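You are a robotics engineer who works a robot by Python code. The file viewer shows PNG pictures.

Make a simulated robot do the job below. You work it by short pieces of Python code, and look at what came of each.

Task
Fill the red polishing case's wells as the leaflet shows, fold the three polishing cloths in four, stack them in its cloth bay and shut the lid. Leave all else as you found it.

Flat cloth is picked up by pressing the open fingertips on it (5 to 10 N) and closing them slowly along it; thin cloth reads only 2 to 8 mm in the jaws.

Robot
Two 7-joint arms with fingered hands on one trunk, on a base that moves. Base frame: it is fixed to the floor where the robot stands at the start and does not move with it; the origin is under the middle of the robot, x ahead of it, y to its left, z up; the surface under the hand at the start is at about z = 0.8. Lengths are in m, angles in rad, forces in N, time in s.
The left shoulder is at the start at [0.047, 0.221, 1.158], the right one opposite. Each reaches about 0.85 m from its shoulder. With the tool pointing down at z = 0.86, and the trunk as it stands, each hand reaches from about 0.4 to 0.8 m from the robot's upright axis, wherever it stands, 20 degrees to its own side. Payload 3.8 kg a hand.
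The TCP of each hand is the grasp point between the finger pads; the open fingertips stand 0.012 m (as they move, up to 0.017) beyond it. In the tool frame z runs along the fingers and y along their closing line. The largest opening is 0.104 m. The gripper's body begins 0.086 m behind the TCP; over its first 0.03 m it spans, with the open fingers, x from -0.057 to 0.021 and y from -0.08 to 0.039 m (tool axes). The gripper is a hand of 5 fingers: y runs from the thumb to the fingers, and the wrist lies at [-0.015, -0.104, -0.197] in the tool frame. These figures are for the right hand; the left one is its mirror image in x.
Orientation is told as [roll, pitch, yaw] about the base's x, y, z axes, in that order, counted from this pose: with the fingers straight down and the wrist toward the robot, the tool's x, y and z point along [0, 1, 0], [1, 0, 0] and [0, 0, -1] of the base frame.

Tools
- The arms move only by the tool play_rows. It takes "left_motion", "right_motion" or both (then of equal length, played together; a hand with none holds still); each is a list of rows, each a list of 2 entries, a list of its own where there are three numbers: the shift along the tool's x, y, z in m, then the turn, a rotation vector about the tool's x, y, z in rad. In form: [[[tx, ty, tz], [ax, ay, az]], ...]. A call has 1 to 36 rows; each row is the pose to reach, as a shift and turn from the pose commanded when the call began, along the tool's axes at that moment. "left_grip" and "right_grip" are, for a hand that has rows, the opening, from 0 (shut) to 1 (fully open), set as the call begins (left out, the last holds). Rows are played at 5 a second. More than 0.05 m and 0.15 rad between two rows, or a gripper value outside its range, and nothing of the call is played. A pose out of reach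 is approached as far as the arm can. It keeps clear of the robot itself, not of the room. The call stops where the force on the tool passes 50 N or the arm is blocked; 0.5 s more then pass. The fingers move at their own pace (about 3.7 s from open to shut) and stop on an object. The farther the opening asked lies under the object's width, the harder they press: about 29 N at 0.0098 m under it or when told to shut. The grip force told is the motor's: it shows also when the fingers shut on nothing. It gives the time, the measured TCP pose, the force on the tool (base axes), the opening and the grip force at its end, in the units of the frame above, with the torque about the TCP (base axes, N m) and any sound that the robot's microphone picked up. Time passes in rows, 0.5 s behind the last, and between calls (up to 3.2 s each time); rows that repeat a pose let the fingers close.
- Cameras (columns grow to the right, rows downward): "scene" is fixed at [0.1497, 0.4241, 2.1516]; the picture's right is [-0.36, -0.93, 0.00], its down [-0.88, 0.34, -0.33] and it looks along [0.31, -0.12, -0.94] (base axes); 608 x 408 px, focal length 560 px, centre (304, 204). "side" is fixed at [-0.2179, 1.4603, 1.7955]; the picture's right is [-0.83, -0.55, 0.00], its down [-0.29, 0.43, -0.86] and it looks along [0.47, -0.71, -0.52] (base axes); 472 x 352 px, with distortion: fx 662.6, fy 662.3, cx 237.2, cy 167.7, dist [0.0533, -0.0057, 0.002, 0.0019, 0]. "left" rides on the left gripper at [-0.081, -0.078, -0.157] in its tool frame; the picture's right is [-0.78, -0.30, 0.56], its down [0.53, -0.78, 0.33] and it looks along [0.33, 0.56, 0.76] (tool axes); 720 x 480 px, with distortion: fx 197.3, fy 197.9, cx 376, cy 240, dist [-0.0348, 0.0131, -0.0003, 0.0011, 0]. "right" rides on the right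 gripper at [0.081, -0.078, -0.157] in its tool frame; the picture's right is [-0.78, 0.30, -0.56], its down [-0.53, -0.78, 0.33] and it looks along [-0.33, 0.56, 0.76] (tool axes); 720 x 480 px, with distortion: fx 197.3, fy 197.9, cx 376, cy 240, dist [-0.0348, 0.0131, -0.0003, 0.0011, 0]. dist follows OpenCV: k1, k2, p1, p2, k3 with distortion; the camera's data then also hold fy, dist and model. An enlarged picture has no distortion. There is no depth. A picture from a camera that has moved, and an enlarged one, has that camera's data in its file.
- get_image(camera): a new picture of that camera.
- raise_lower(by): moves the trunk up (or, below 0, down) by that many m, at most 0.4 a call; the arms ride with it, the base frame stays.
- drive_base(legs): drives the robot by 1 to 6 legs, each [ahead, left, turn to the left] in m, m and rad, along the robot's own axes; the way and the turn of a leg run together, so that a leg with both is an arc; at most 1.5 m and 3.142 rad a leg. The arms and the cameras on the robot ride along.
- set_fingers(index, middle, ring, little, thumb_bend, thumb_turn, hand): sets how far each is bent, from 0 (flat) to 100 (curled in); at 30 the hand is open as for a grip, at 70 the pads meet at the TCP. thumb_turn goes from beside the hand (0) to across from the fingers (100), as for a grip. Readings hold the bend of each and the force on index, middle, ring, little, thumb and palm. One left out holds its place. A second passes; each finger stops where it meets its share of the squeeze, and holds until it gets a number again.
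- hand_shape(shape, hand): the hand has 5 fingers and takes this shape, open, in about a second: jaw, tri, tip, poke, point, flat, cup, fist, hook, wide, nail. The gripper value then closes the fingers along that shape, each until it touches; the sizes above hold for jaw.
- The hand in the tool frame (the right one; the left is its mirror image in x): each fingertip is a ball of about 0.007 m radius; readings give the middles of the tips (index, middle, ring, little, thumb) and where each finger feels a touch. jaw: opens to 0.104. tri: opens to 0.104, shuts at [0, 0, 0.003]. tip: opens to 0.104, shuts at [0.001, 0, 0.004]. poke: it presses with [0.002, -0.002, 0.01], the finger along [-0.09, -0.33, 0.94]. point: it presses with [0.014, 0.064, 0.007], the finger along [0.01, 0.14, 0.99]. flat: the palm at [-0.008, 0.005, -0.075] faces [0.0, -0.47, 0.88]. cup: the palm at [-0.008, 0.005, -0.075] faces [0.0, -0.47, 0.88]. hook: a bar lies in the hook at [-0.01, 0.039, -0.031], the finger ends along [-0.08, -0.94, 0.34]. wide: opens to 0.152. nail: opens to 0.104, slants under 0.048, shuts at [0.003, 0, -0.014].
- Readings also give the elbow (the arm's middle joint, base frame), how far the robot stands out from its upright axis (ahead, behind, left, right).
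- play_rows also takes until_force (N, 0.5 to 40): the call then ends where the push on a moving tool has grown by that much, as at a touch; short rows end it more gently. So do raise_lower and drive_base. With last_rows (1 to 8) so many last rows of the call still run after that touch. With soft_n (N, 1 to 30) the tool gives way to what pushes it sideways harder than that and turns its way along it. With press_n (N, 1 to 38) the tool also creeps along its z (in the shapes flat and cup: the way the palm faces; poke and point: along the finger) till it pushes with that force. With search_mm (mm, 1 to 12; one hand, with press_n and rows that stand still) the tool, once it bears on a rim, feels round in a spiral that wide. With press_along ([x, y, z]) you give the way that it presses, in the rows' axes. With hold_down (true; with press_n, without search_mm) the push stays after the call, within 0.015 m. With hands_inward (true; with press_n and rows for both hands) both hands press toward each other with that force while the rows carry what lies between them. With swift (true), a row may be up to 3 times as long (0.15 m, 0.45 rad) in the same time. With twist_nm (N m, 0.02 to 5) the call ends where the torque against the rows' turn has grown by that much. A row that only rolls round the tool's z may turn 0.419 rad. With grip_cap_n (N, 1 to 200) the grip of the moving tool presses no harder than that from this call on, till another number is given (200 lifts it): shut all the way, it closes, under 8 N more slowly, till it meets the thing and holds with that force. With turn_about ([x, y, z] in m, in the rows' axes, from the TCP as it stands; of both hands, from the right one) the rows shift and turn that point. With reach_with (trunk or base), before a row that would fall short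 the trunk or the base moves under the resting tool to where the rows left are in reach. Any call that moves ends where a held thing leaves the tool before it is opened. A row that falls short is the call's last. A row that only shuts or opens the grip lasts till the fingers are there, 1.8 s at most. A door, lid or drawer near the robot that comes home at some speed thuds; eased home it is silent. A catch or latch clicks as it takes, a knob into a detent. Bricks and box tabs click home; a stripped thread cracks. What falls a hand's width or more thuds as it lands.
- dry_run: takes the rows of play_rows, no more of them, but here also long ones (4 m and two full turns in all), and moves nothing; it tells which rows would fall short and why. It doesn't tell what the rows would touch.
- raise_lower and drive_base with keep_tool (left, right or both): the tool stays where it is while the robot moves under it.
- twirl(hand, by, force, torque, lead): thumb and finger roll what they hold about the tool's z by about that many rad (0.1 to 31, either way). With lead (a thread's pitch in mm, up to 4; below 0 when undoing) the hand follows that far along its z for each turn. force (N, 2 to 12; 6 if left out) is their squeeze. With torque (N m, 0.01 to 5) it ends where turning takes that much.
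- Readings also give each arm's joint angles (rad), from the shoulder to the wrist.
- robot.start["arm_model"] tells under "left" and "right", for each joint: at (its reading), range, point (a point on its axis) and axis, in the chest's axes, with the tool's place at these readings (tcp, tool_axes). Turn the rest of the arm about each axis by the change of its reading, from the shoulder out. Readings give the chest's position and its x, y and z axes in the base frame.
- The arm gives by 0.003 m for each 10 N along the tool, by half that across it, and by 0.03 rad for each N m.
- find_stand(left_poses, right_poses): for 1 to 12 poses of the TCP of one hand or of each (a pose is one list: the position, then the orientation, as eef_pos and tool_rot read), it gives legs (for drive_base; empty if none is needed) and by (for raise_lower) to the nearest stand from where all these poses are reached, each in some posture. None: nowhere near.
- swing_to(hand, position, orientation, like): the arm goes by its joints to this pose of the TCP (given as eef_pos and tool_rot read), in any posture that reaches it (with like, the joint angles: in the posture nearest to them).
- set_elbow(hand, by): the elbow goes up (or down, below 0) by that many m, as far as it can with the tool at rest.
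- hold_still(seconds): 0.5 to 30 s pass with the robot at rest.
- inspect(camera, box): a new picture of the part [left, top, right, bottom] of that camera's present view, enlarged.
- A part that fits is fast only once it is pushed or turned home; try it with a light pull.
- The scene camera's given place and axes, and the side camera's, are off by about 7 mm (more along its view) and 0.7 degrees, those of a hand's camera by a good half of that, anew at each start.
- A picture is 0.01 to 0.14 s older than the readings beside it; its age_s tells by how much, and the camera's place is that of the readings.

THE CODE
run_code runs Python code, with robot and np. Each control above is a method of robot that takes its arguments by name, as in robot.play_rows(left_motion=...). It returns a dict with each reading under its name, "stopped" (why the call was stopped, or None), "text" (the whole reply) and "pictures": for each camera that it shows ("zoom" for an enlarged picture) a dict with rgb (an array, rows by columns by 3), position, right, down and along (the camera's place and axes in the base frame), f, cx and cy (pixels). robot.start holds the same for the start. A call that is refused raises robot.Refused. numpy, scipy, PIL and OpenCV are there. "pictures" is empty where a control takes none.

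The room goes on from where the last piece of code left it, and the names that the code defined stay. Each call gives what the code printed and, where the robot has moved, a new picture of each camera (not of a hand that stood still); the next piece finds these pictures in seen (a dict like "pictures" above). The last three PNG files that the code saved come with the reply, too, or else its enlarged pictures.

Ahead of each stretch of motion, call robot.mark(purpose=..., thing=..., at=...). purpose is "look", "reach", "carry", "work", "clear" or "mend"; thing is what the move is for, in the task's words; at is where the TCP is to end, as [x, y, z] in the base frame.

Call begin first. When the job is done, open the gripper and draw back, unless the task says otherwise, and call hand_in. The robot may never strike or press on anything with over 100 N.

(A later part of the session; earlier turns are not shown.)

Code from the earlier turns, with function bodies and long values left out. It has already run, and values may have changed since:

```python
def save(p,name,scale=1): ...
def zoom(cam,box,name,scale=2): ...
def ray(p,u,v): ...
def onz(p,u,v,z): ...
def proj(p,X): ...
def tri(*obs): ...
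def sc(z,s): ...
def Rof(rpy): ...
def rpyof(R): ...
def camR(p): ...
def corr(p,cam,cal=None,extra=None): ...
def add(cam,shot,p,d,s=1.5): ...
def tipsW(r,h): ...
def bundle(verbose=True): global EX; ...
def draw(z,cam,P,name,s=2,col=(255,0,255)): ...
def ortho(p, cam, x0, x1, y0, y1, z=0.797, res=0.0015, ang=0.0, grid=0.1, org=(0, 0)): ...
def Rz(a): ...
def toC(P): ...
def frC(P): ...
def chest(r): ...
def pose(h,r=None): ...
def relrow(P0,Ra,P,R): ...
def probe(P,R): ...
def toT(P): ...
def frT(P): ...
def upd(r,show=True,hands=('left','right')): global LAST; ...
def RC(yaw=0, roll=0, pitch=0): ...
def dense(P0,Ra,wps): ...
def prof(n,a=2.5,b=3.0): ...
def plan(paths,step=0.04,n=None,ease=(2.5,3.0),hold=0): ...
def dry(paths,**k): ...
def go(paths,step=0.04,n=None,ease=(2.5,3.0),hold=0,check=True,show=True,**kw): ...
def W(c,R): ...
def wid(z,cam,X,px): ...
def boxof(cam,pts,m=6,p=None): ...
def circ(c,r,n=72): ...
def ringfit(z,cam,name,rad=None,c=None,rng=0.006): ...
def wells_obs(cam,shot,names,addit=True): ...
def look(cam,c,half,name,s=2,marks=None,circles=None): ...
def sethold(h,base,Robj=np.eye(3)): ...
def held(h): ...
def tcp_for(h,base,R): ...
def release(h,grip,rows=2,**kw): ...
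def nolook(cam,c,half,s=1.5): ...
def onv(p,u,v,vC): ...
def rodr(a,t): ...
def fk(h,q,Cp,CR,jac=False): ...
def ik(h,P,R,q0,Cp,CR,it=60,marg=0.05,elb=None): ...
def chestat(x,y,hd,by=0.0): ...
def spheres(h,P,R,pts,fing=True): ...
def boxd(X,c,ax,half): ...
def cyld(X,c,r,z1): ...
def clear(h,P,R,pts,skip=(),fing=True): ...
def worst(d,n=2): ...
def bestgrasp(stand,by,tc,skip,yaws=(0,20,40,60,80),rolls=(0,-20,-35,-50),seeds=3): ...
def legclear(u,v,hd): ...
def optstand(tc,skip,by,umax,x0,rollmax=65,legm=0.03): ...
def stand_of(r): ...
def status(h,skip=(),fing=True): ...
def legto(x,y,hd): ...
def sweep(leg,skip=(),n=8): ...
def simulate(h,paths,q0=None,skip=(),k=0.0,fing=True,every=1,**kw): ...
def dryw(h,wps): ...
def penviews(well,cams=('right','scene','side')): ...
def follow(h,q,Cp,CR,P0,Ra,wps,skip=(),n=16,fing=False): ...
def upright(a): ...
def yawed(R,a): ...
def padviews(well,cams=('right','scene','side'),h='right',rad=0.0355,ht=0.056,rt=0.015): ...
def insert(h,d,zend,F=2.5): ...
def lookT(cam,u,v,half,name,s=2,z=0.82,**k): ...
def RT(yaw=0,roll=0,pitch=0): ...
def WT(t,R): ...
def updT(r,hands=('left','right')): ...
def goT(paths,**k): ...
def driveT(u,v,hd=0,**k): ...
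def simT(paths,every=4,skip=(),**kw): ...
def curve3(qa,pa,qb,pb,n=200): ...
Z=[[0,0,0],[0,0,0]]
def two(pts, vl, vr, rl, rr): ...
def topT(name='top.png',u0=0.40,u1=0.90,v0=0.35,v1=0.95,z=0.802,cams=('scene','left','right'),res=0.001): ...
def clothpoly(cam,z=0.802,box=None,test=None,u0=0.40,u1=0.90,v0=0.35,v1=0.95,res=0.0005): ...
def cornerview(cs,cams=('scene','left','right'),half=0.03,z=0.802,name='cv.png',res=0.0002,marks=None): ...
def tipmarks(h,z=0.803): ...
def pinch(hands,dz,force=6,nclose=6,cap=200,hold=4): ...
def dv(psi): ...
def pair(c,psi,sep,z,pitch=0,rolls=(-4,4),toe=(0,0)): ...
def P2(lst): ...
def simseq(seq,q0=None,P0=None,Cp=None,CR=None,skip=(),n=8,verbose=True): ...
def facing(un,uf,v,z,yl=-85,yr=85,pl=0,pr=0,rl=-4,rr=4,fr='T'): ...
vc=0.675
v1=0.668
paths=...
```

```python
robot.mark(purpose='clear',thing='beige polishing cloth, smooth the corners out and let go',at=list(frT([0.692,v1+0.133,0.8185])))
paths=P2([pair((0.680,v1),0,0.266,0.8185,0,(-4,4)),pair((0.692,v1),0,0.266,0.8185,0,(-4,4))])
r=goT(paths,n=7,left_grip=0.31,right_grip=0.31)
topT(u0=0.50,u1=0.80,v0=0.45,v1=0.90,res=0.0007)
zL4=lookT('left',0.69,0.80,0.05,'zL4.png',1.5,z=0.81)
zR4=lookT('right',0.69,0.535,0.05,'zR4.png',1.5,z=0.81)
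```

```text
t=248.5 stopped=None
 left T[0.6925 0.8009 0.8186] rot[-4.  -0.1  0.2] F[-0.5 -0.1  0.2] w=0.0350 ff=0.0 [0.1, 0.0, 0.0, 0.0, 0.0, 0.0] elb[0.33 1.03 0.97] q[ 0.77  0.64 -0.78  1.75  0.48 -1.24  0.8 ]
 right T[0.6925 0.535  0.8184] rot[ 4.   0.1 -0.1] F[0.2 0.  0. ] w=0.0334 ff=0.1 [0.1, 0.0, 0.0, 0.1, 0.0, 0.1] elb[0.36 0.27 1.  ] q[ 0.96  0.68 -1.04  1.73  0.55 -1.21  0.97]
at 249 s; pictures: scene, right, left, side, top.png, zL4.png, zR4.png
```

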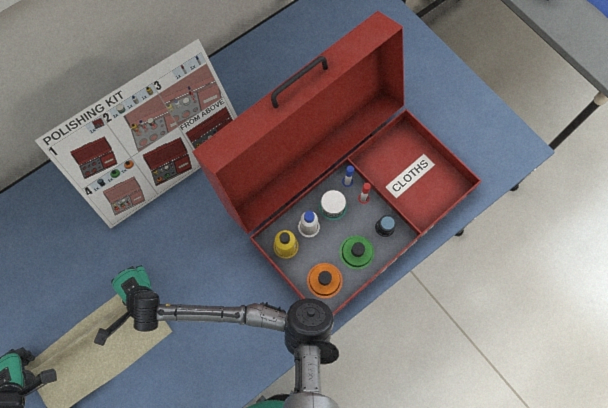

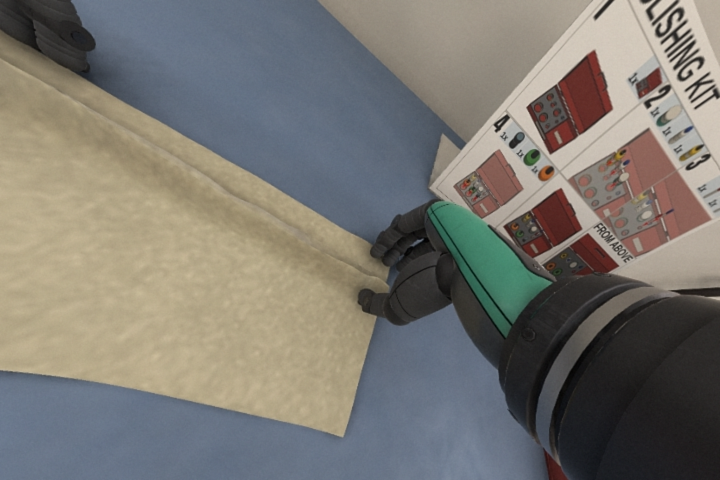

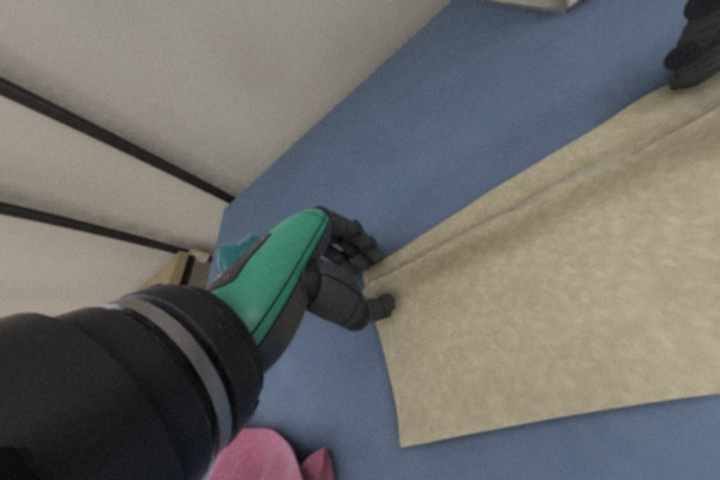

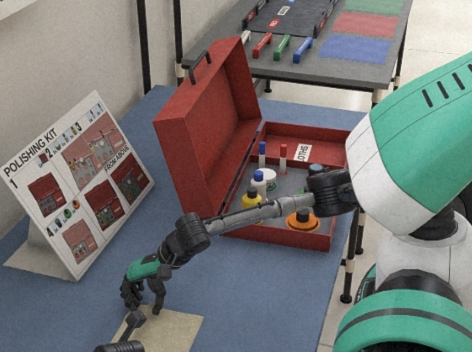

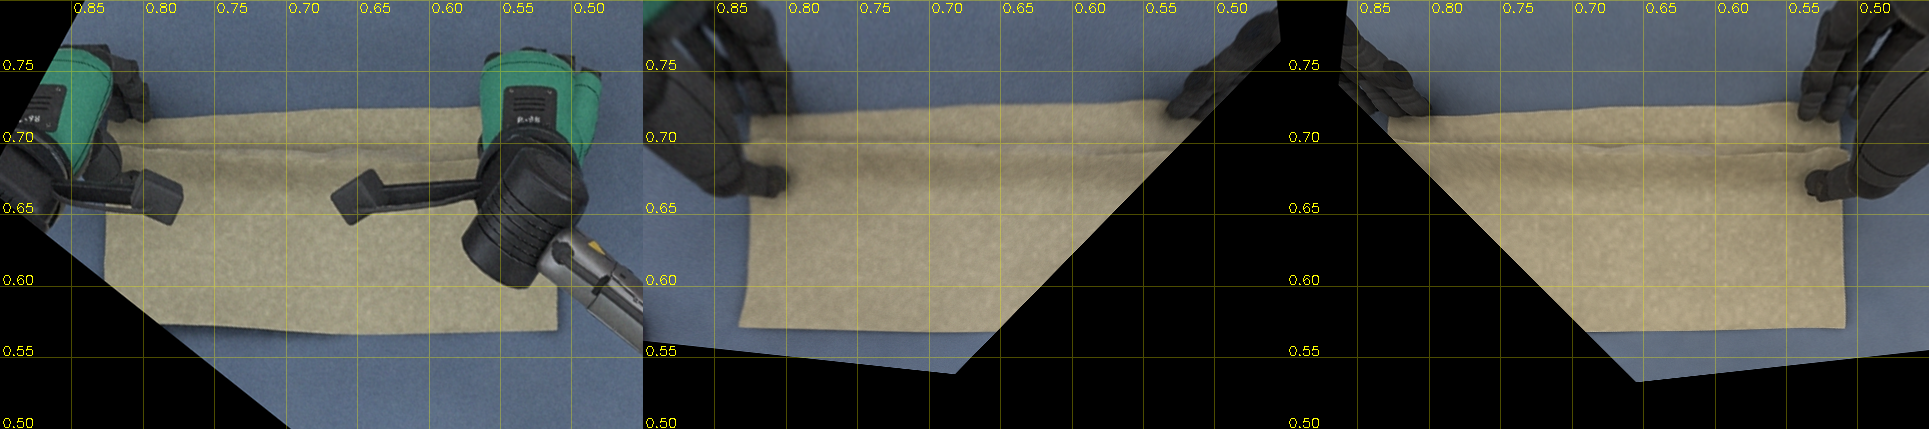

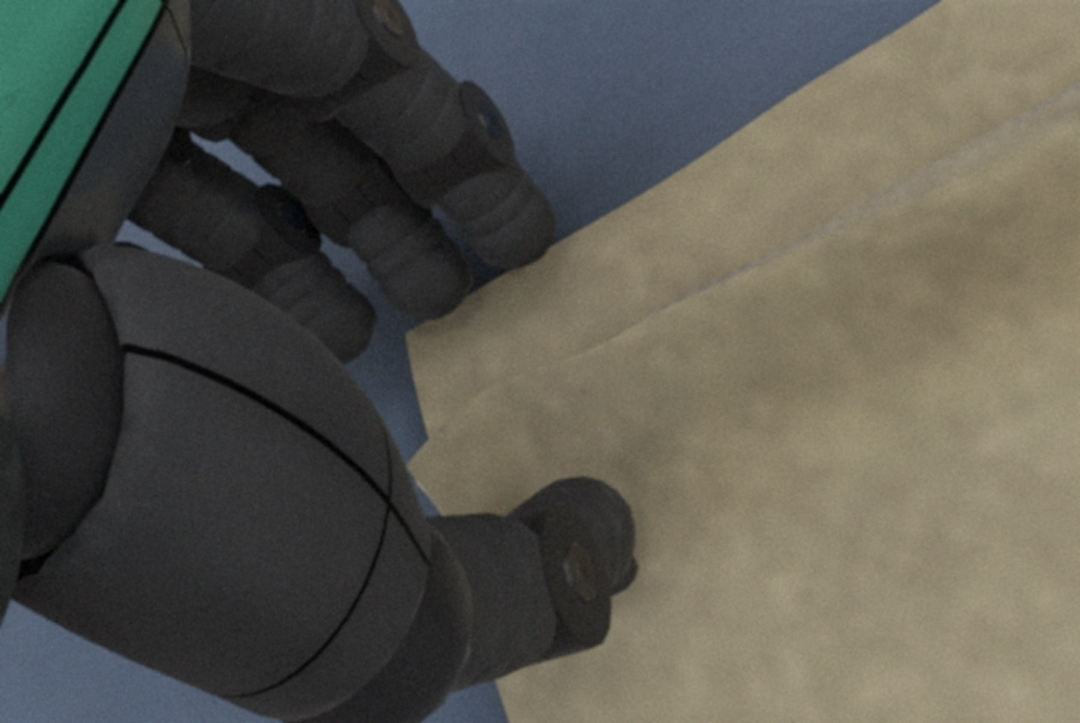

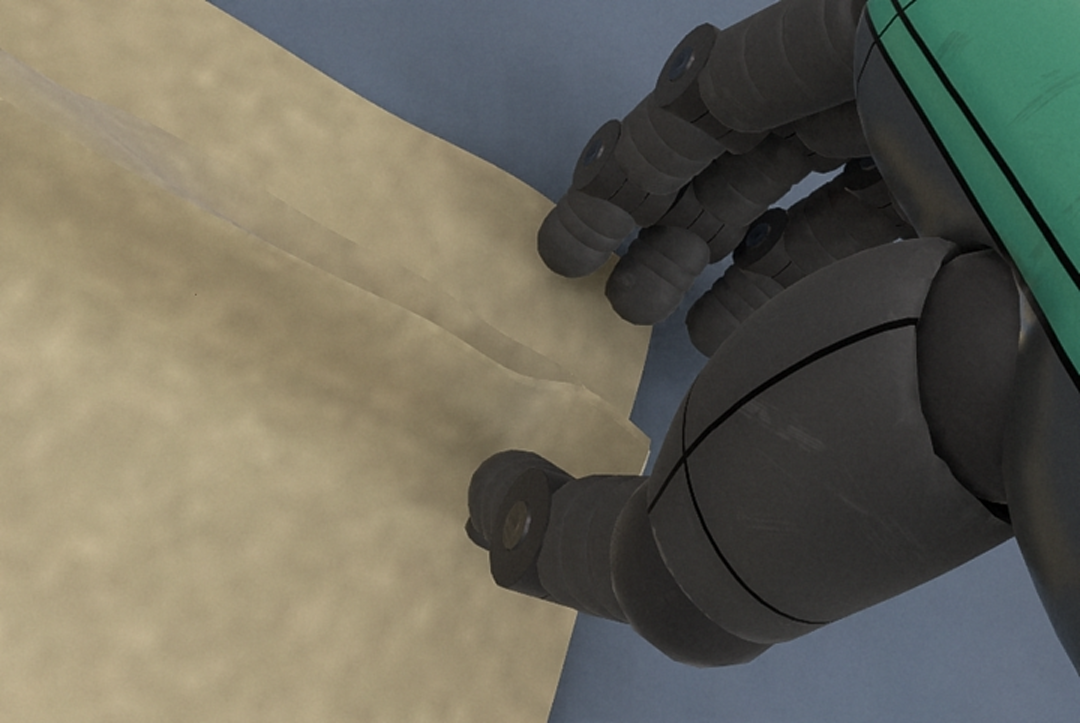

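```python
z1=lookT('side',0.68,0.56,0.06,'zD.png',2,z=0.81)
z2=lookT('right',0.69,0.52,0.022,'zR.png',1.5,z=0.81)
z3=lookT('left',0.69,0.82,0.022,'zL.png',1.5,z=0.81)
```

```text
at 249 s; pictures: zD.png, zR.png, zL.png
```

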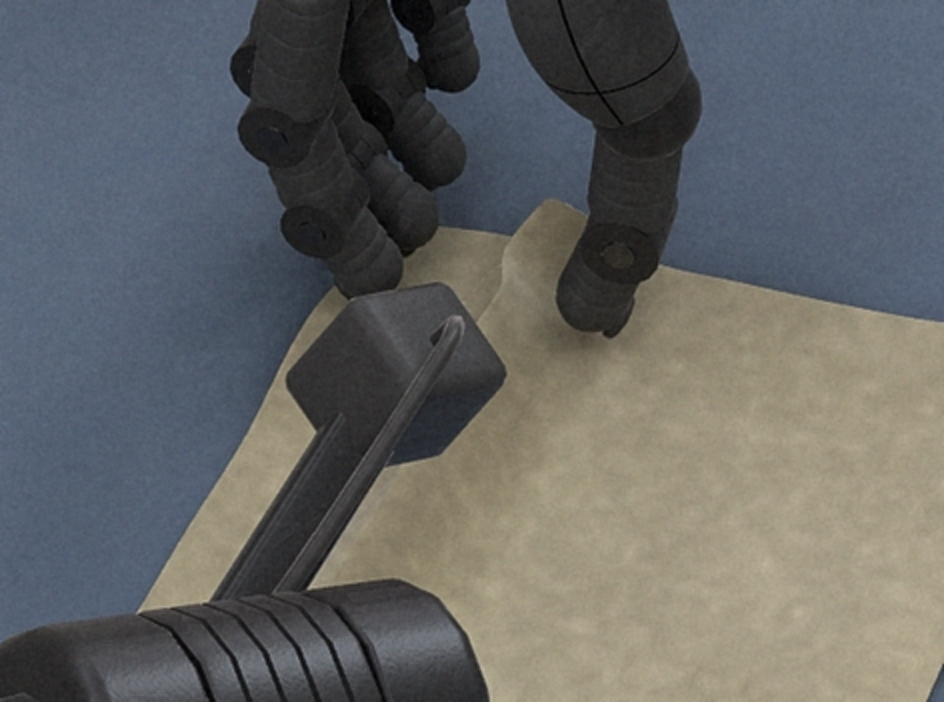

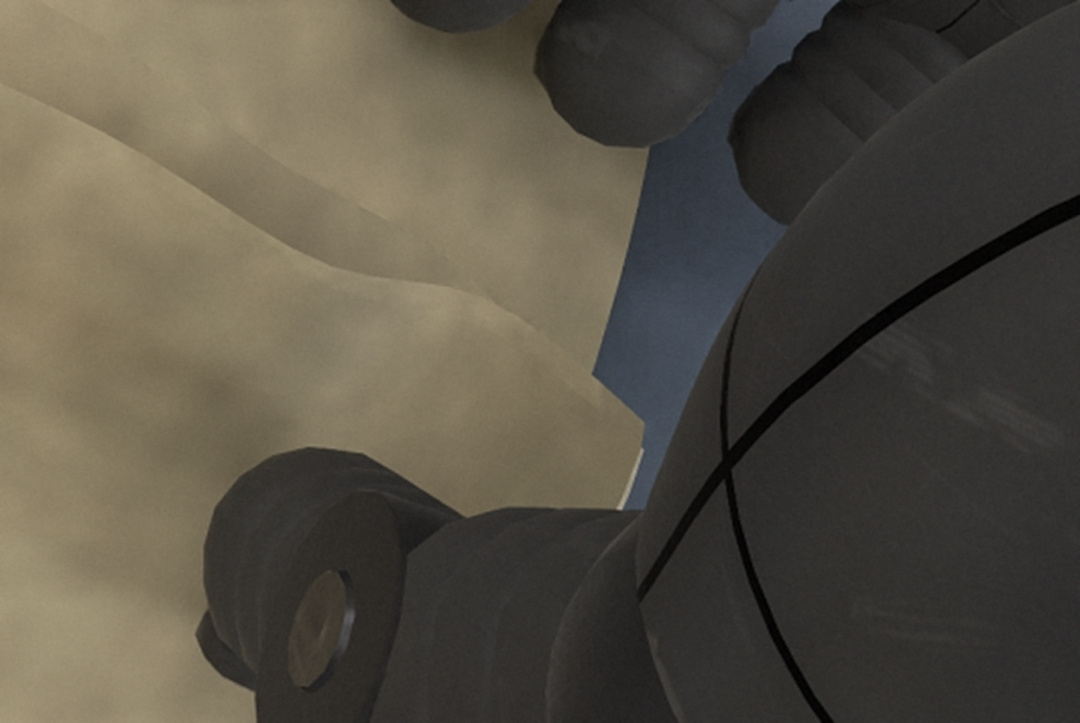

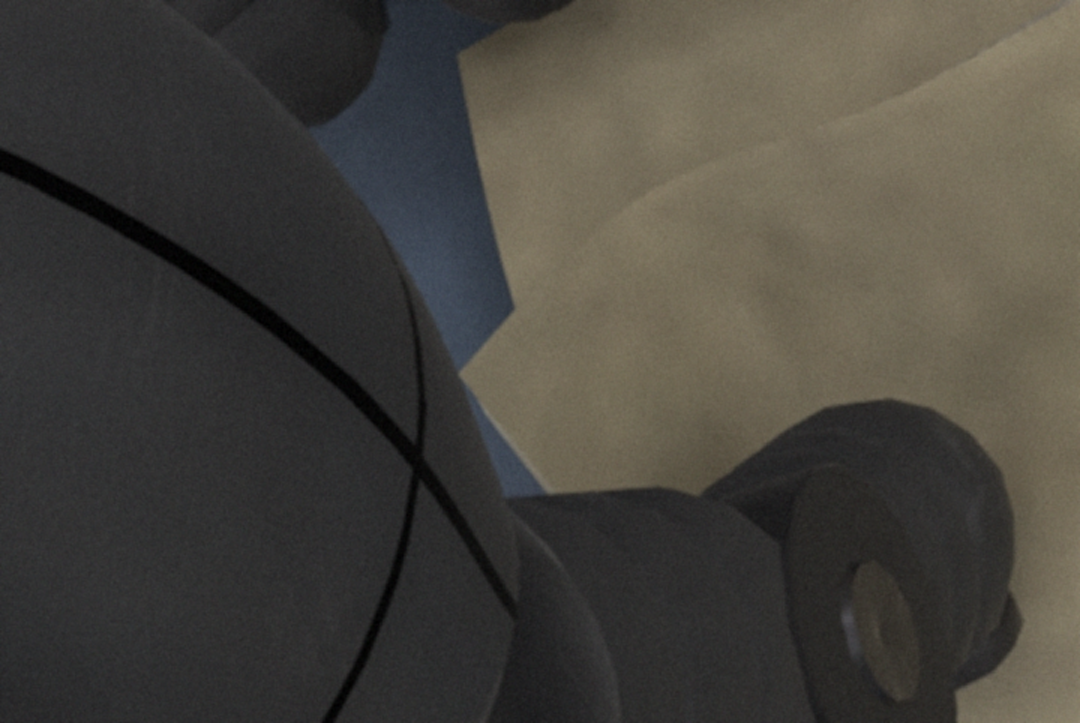

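```python
qR,qD,qL=corr(z2,'right'),corr(z1,'side'),corr(z3,'left')
for p in [(130,50),(230,130),(400,222),(470,280)]: print('foot',np.round(toT(onz(qR,*p,0.805)),4))
X,e=tri((qR,645,430),(qD,550,201)); print('crest end',toT(X),e)
for p in [(100,132),(330,265),(480,297)]: print('crest',[np.round(toT(onz(qR,*p,z)),4) for z in (0.812,0.818)])
for p in [(460,375),(650,190),(830,125)]: print('crestL',[np.round(toT(onz(qL,*p,z)),4) for z in (0.812,0.818)])
print('cornerL',toT(onz(qL,459,55,0.802)))
zS=lookT('scene',0.69,0.66,0.09,'zS.png',2,z=0.81)
```

```text
foot [0.6989 0.5566 0.805 ]
foot [0.6973 0.5473 0.805 ]
foot [0.6976 0.5323 0.805 ]
foot [0.6963 0.5253 0.805 ]
crest end [0.6857 0.5144 0.8171] [0.0012 0.0012]
crest [array([0.6889, 0.5581, 0.812 ]), array([0.6862, 0.5597, 0.818 ])]
crest [array([0.6886, 0.539 , 0.812 ]), array([0.6859, 0.5413, 0.818 ])]
crest [array([0.6922, 0.5273, 0.812 ]), array([0.6893, 0.53  , 0.818 ])]
crestL [array([0.6931, 0.8248, 0.812 ]), array([0.6904, 0.8215, 0.818 ])]
crestL [array([0.698 , 0.8088, 0.812 ]), array([0.6951, 0.8061, 0.818 ])]
crestL [array([0.6961, 0.7963, 0.812 ]), array([0.6933, 0.794 , 0.818 ])]
cornerL [0.7184 0.824  0.802 ]
at 249 s; pictures: zS.png
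```

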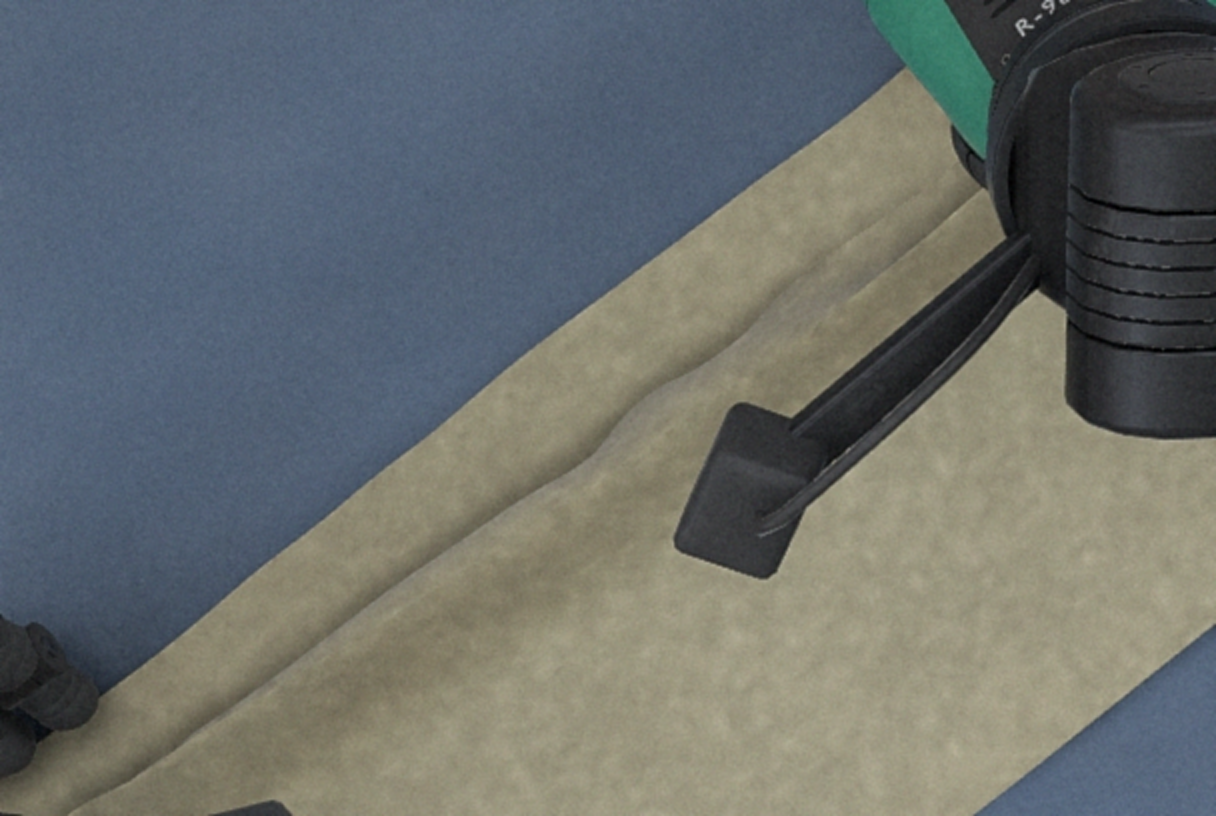

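```python
def fc(un,uf,v,z,yl=-88,yr=88,pl=0,pr=0,rl=2,rr=10,fr='T'): return facing(un,uf,v,z,yl,yr,pl,pr,rl,rr,fr)
vp=0.551
a,b=fc(0.586,0.682,vp,0.832)
paths={'left':[WT([0.69,0.80,0.845],RT(-3,-4,0)),WT([0.61,0.70,0.875],RT(-50,0,0)),WT([0.582,0.57,0.86],RT(-86,2,0)),a],
       'right':[WT([0.693,0.535,0.845],RT(3,4,0)),WT([0.695,0.53,0.87],RT(55,10,0)),WT([0.687,0.545,0.858],RT(86,11,0)),b]}
simT(paths,step=0.035); print(dry(paths,step=0.035))
```

```text
sim rows 19 err 0.000 room (0.074, 'left', 0, 'table', 'hand') hands (0.029, 18, 'fing', 'thumb') {'left': array([ 1.01,  0.25, -1.07,  1.52,  1.17, -1.19, -0.55]), 'right': array([ 1.19,  0.43, -1.  ,  0.99,  1.66, -1.44, -1.09])}
every row is in reach (19 rows)
at 249 s; pictures: scene, side
```

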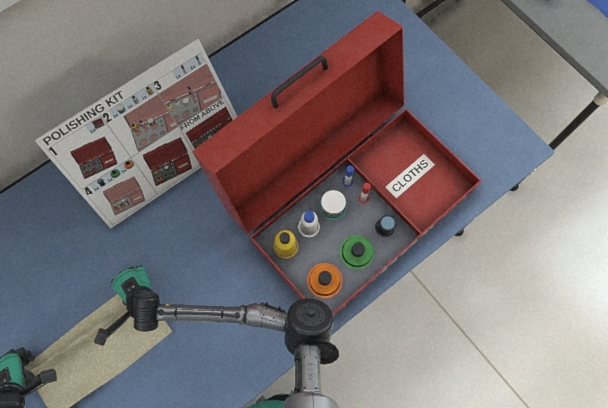

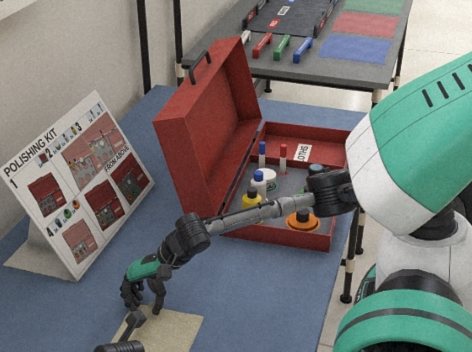

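```python
robot.mark(purpose='reach',thing='beige polishing cloth, the right end of the half-folded strip',at=list(a[0]))
r=goT(paths,step=0.035,left_grip=0.43,right_grip=0.43)
zL4=lookT('left',0.59,vp,0.055,'zL4.png',1.5,z=0.81,marks=tipmarks('left',0.805))
zR4=lookT('right',0.68,vp,0.055,'zR4.png',1.5,z=0.81,marks=tipmarks('right',0.805))
```

```text
t=252.7 stopped=None
 left T[0.5863 0.5515 0.831 ] rot[  1.9   0.5 -88. ] F[-0.5  0.1  0.3] w=0.0450 ff=0.1 [0.0, 0.0, 0.0, 0.1, 0.1, 0.0] elb[0.4  0.92 0.98] q[ 1.02  0.24 -1.08  1.51  1.17 -1.2  -0.55]
 right T[0.6818 0.5508 0.8317] rot[ 9.9  0.4 88.1] F[ 0.3 -0.2 -0.1] w=0.0450 ff=0.0 [0.0, 0.0, 0.0, 0.0, 0.0, 0.1] elb[0.42 0.33 1.03] q[ 1.18  0.43 -0.97  1.    1.62 -1.45 -1.09]
at 253 s; pictures: scene, right, left, side, zL4.png, zR4.png
```

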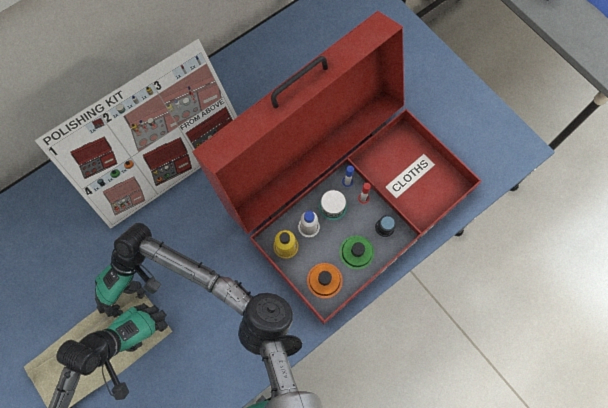

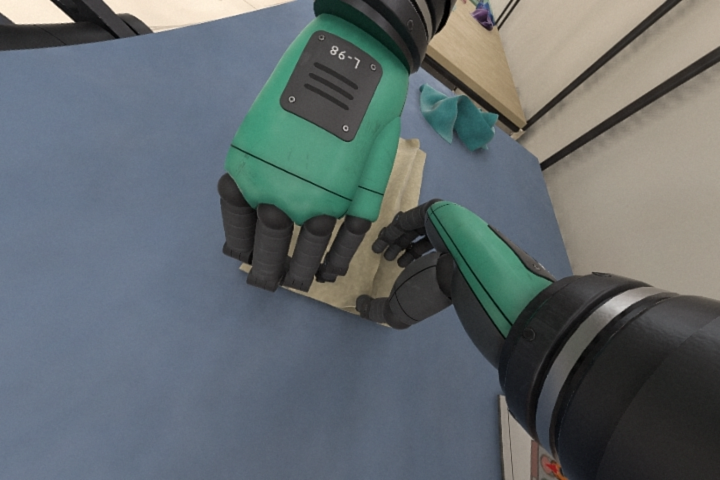

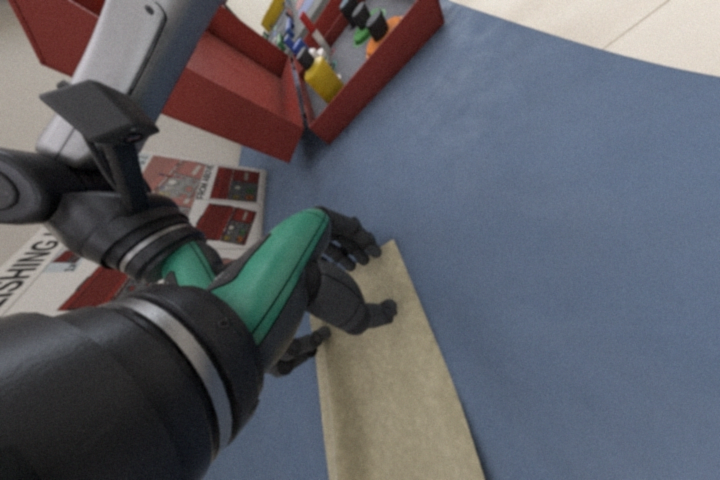

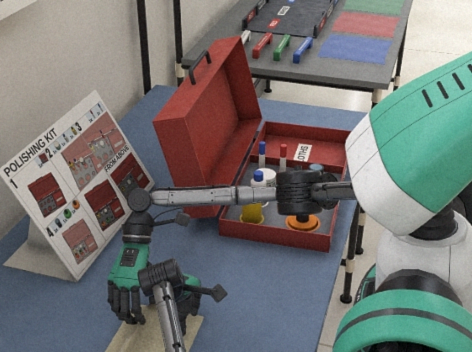

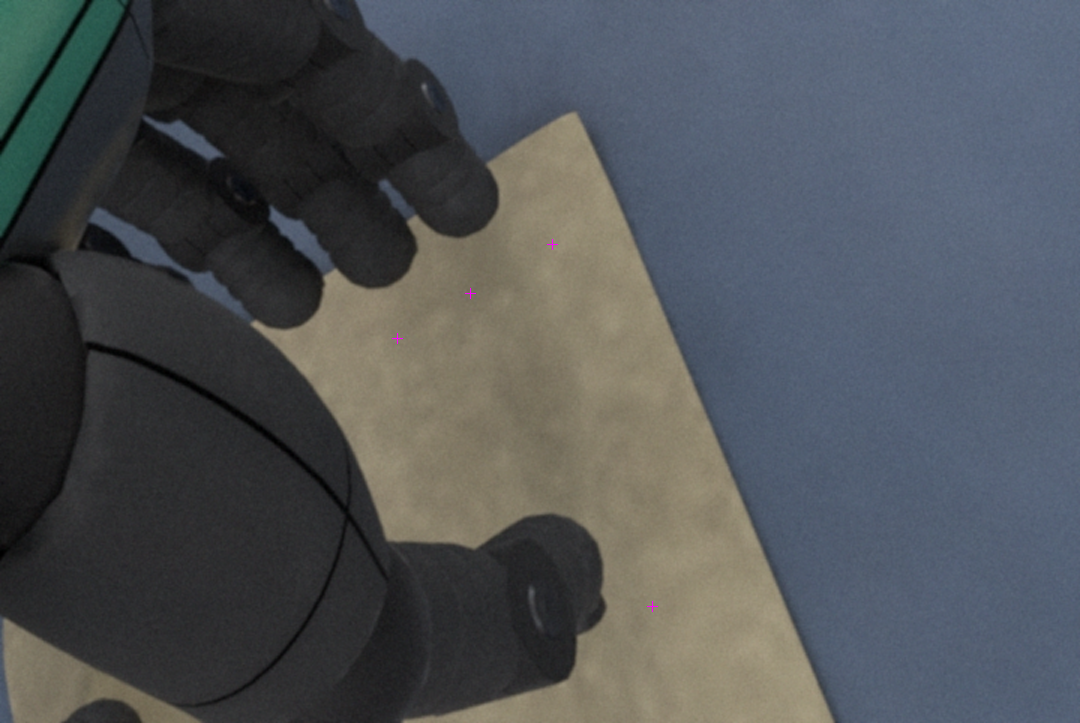

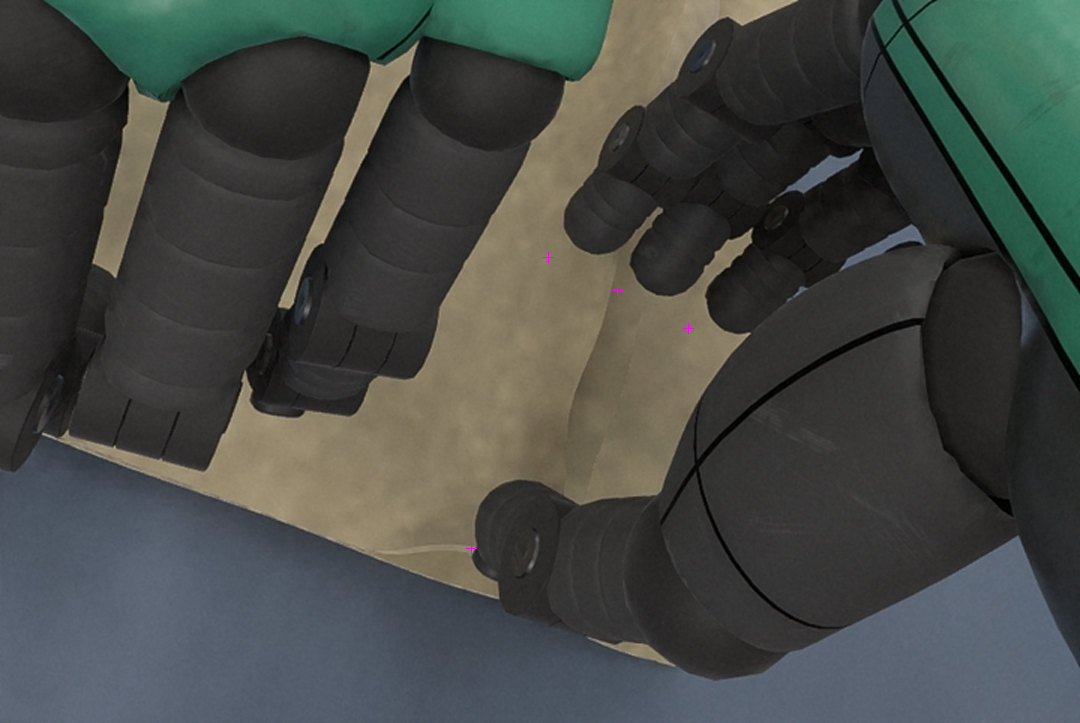

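```python
def pinchat(tg,force=7,nclose=8,hold=3,n=3):
    hands=tuple(tg)
    rows,_=plan({h:[tg[h]] for h in hands},n=n,hold=hold,ease=(1.0,2.0))
    r=updT(robot.play_rows(**rows,press_n=force),hands)
    kw={h+'_motion':[Z]*nclose for h in hands}; kw.update({h+'_grip':0.0 for h in hands})
    r=updT(robot.play_rows(**kw,press_n=force,grip_cap_n=200),hands)
    for h in hands: print(h,r[h+'_fingertips'])
    return r
a,_=fc(0.586,0.682,0.548,0.8205); _,b=fc(0.586,0.682,0.554,0.8205)
r=pinchat({'left':a,'right':b})
zL4=lookT('left',0.59,vp,0.045,'zL4.png',1.5,z=0.81)
zR4=lookT('right',0.66,vp,0.06,'zR4.png',1.5,z=0.81)
```

```text
t=254.4 stopped=None
 left T[0.5856 0.5474 0.8172] rot[  2.1  -0.8 -88. ] F[0.4 0.9 9.1] w=0.0422 ff=0.1 [0.1, 0.0, 0.1, 0.0, 0.1, 0.0] elb[0.4  0.92 0.98] q[ 0.99  0.24 -1.08  1.49  1.16 -1.16 -0.58]
 right T[0.6807 0.5552 0.8164] rot[ 9.6 -0.7 87.9] F[ 0.5 -0.5  8.4] w=0.0445 ff=0.3 [0.0, 0.1, 0.1, 0.0, 0.0, 0.0] elb[0.42 0.34 1.03] q[ 1.15  0.41 -0.96  0.97  1.62 -1.42 -1.12]
  * left_mean force: [-0.1, 1.2, 8.75]
  * right_mean force: [1.69, -0.28, 8.07]
t=258.2 stopped=None
 left T[0.5857 0.5465 0.8181] rot[  2.3  -0.6 -88. ] F[ 1.4 -1.2  7.2] w=0.0000 ff=29.4 [0.1, 0.1, 0.0, 0.0, 0.0, 0.0] elb[0.4  0.92 0.98] q[ 0.99  0.24 -1.08  1.49  1.16 -1.16 -0.58]
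 right T[0.6802 0.5551 0.8167] rot[ 9.7 -0.5 87.9] F[-0.7 -0.1  7.2] w=0.0000 ff=29.2 [0.0, 0.0, 0.0, 0.1, 0.0, 0.0] elb[0.42 0.34 1.03] q[ 1.15  0.41 -0.96  0.98  1.62 -1.42 -1.12]
  * left_mean force: [1.66, -0.58, 7.2]
  * right_mean force: [-0.68, -0.26, 7.18]
left [[-0.0051, 0.0065, 0.0037], [0.0118, 0.0055, 0.0052], [0.0278, 0.0009, 0.0008], [0.0428, 0.002, -0.0122], [0.0016, -0.0073, 0.003]]
right [[0.0064, 0.0049, 0.0045], [-0.0102, 0.0061, 0.003], [-0.0278, 0.0008, 0.0006], [-0.0421, 0.0022, -0.0121], [0.0021, -0.0101, 0.0042]]
at 258 s; pictures: scene, right, left, side, zL4.png, zR4.png
```

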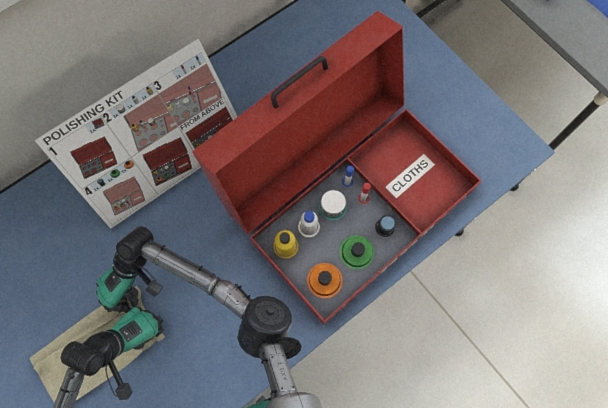

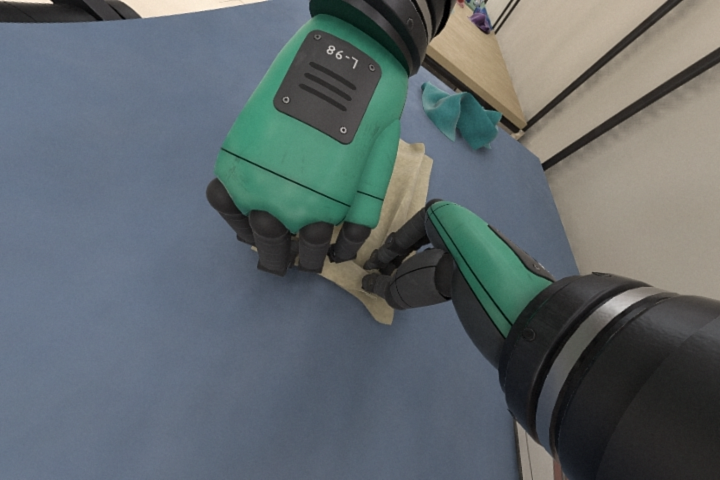

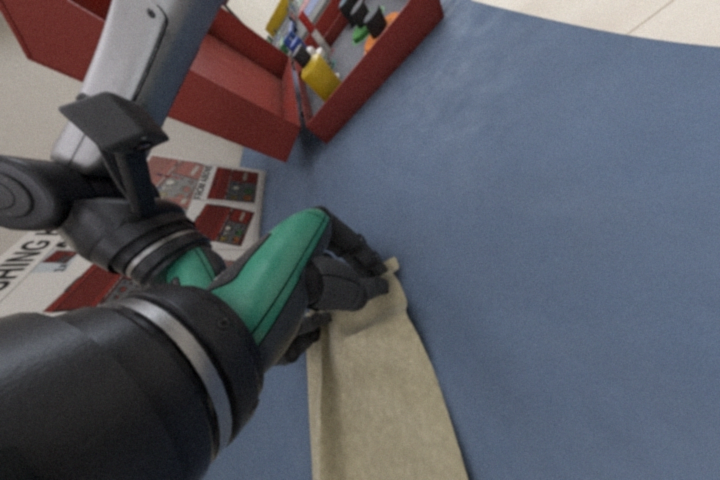

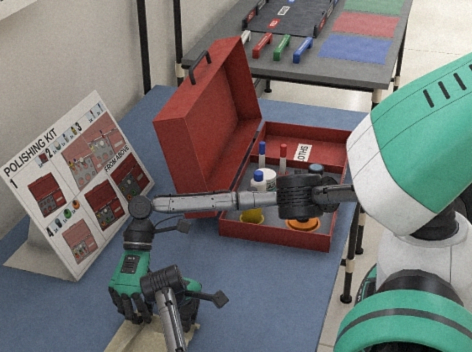

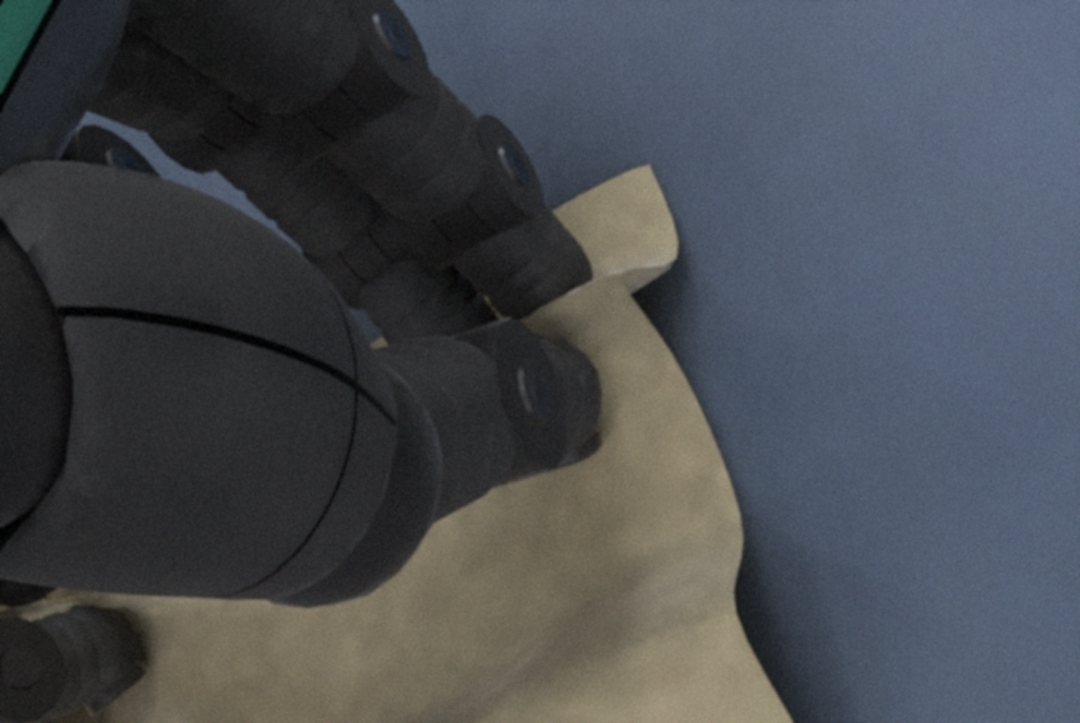

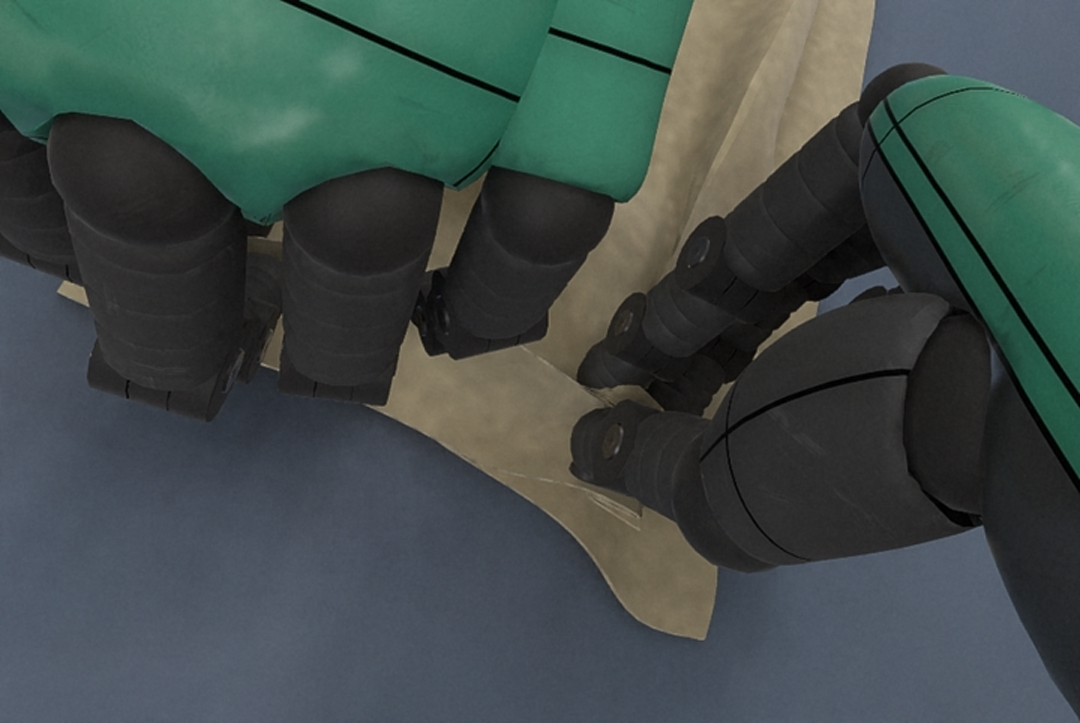

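```python
robot.mark(purpose='carry',thing='beige polishing cloth, lift the strip by its end',at=list(frT([0.575,0.585,0.94])))
def fc2(un,v,z,p=0,sep=0.095,dv_=0.008,fr='T',yl=-88,yr=88):
    a,_=fc(un,un+sep,v-dv_/2,z,yl,yr,p,p,fr=fr); _,b=fc(un,un+sep,v+dv_/2,z,yl,yr,p,p,fr=fr); return a,b
paths=P2([fc2(0.585,0.552,0.845),fc2(0.575,0.585,0.94,-8)])
simT(paths,step=0.02)
r=goT(paths,step=0.02)
print(r['left_fingertips'],r['right_fingertips'])
zL4=lookT('left',0.62,0.60,0.10,'zL4.png',1.5,z=0.89)
zR4=lookT('right',0.66,0.59,0.08,'zR4.png',1.5,z=0.90)
zD=lookT('side',0.64,0.62,0.12,'zD.png',1.5,z=0.89)
```

```text
sim rows 10 err 0.000 room (0.066, 'right', 0, 'table', 'hand') hands (0.025, 0, 'fing', 'thumb') {'left': array([ 1.05,  0.38, -0.9 ,  1.75,  1.33, -1.28, -0.49]), 'right': array([ 1.23,  0.47, -0.87,  1.2 ,  1.73, -1.49, -0.89])}
t=260.5 stopped=None
 left T[0.576  0.5816 0.9359] rot[  1.8  -7.3 -88.4] F[ 0.9 -0.3  0. ] w=0.0000 ff=28.9 [0.0, 0.1, 0.0, 0.0, 0.0, 0.0] elb[0.4  0.96 1.  ] q[ 1.04  0.37 -0.9   1.74  1.32 -1.3  -0.5 ]
 right T[0.6708 0.5883 0.9363] rot[10.1 -7.6 86.7] F[-1.1  0.  -0.2] w=0.0000 ff=28.6 [0.0, 0.1, 0.0, 0.0, 0.0, 0.0] elb[0.42 0.32 1.05] q[ 1.21  0.46 -0.84  1.2   1.7  -1.5  -0.89]
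[[-0.0051, 0.0065, 0.0037], [0.0111, 0.0062, 0.0051], [0.0278, 0.0009, 0.0008], [0.0428, 0.002, -0.0122], [0.0016, -0.0073, 0.003]] [[0.0064, 0.0049, 0.0045], [-0.0097, 0.0061, 0.0046], [-0.0278, 0.0008, 0.0006], [-0.0421, 0.0022, -0.0121], [0.0024, -0.0091, 0.0025]]
at 261 s; pictures: scene, right, left, side, zL4.png, zR4.png, zD.png
```

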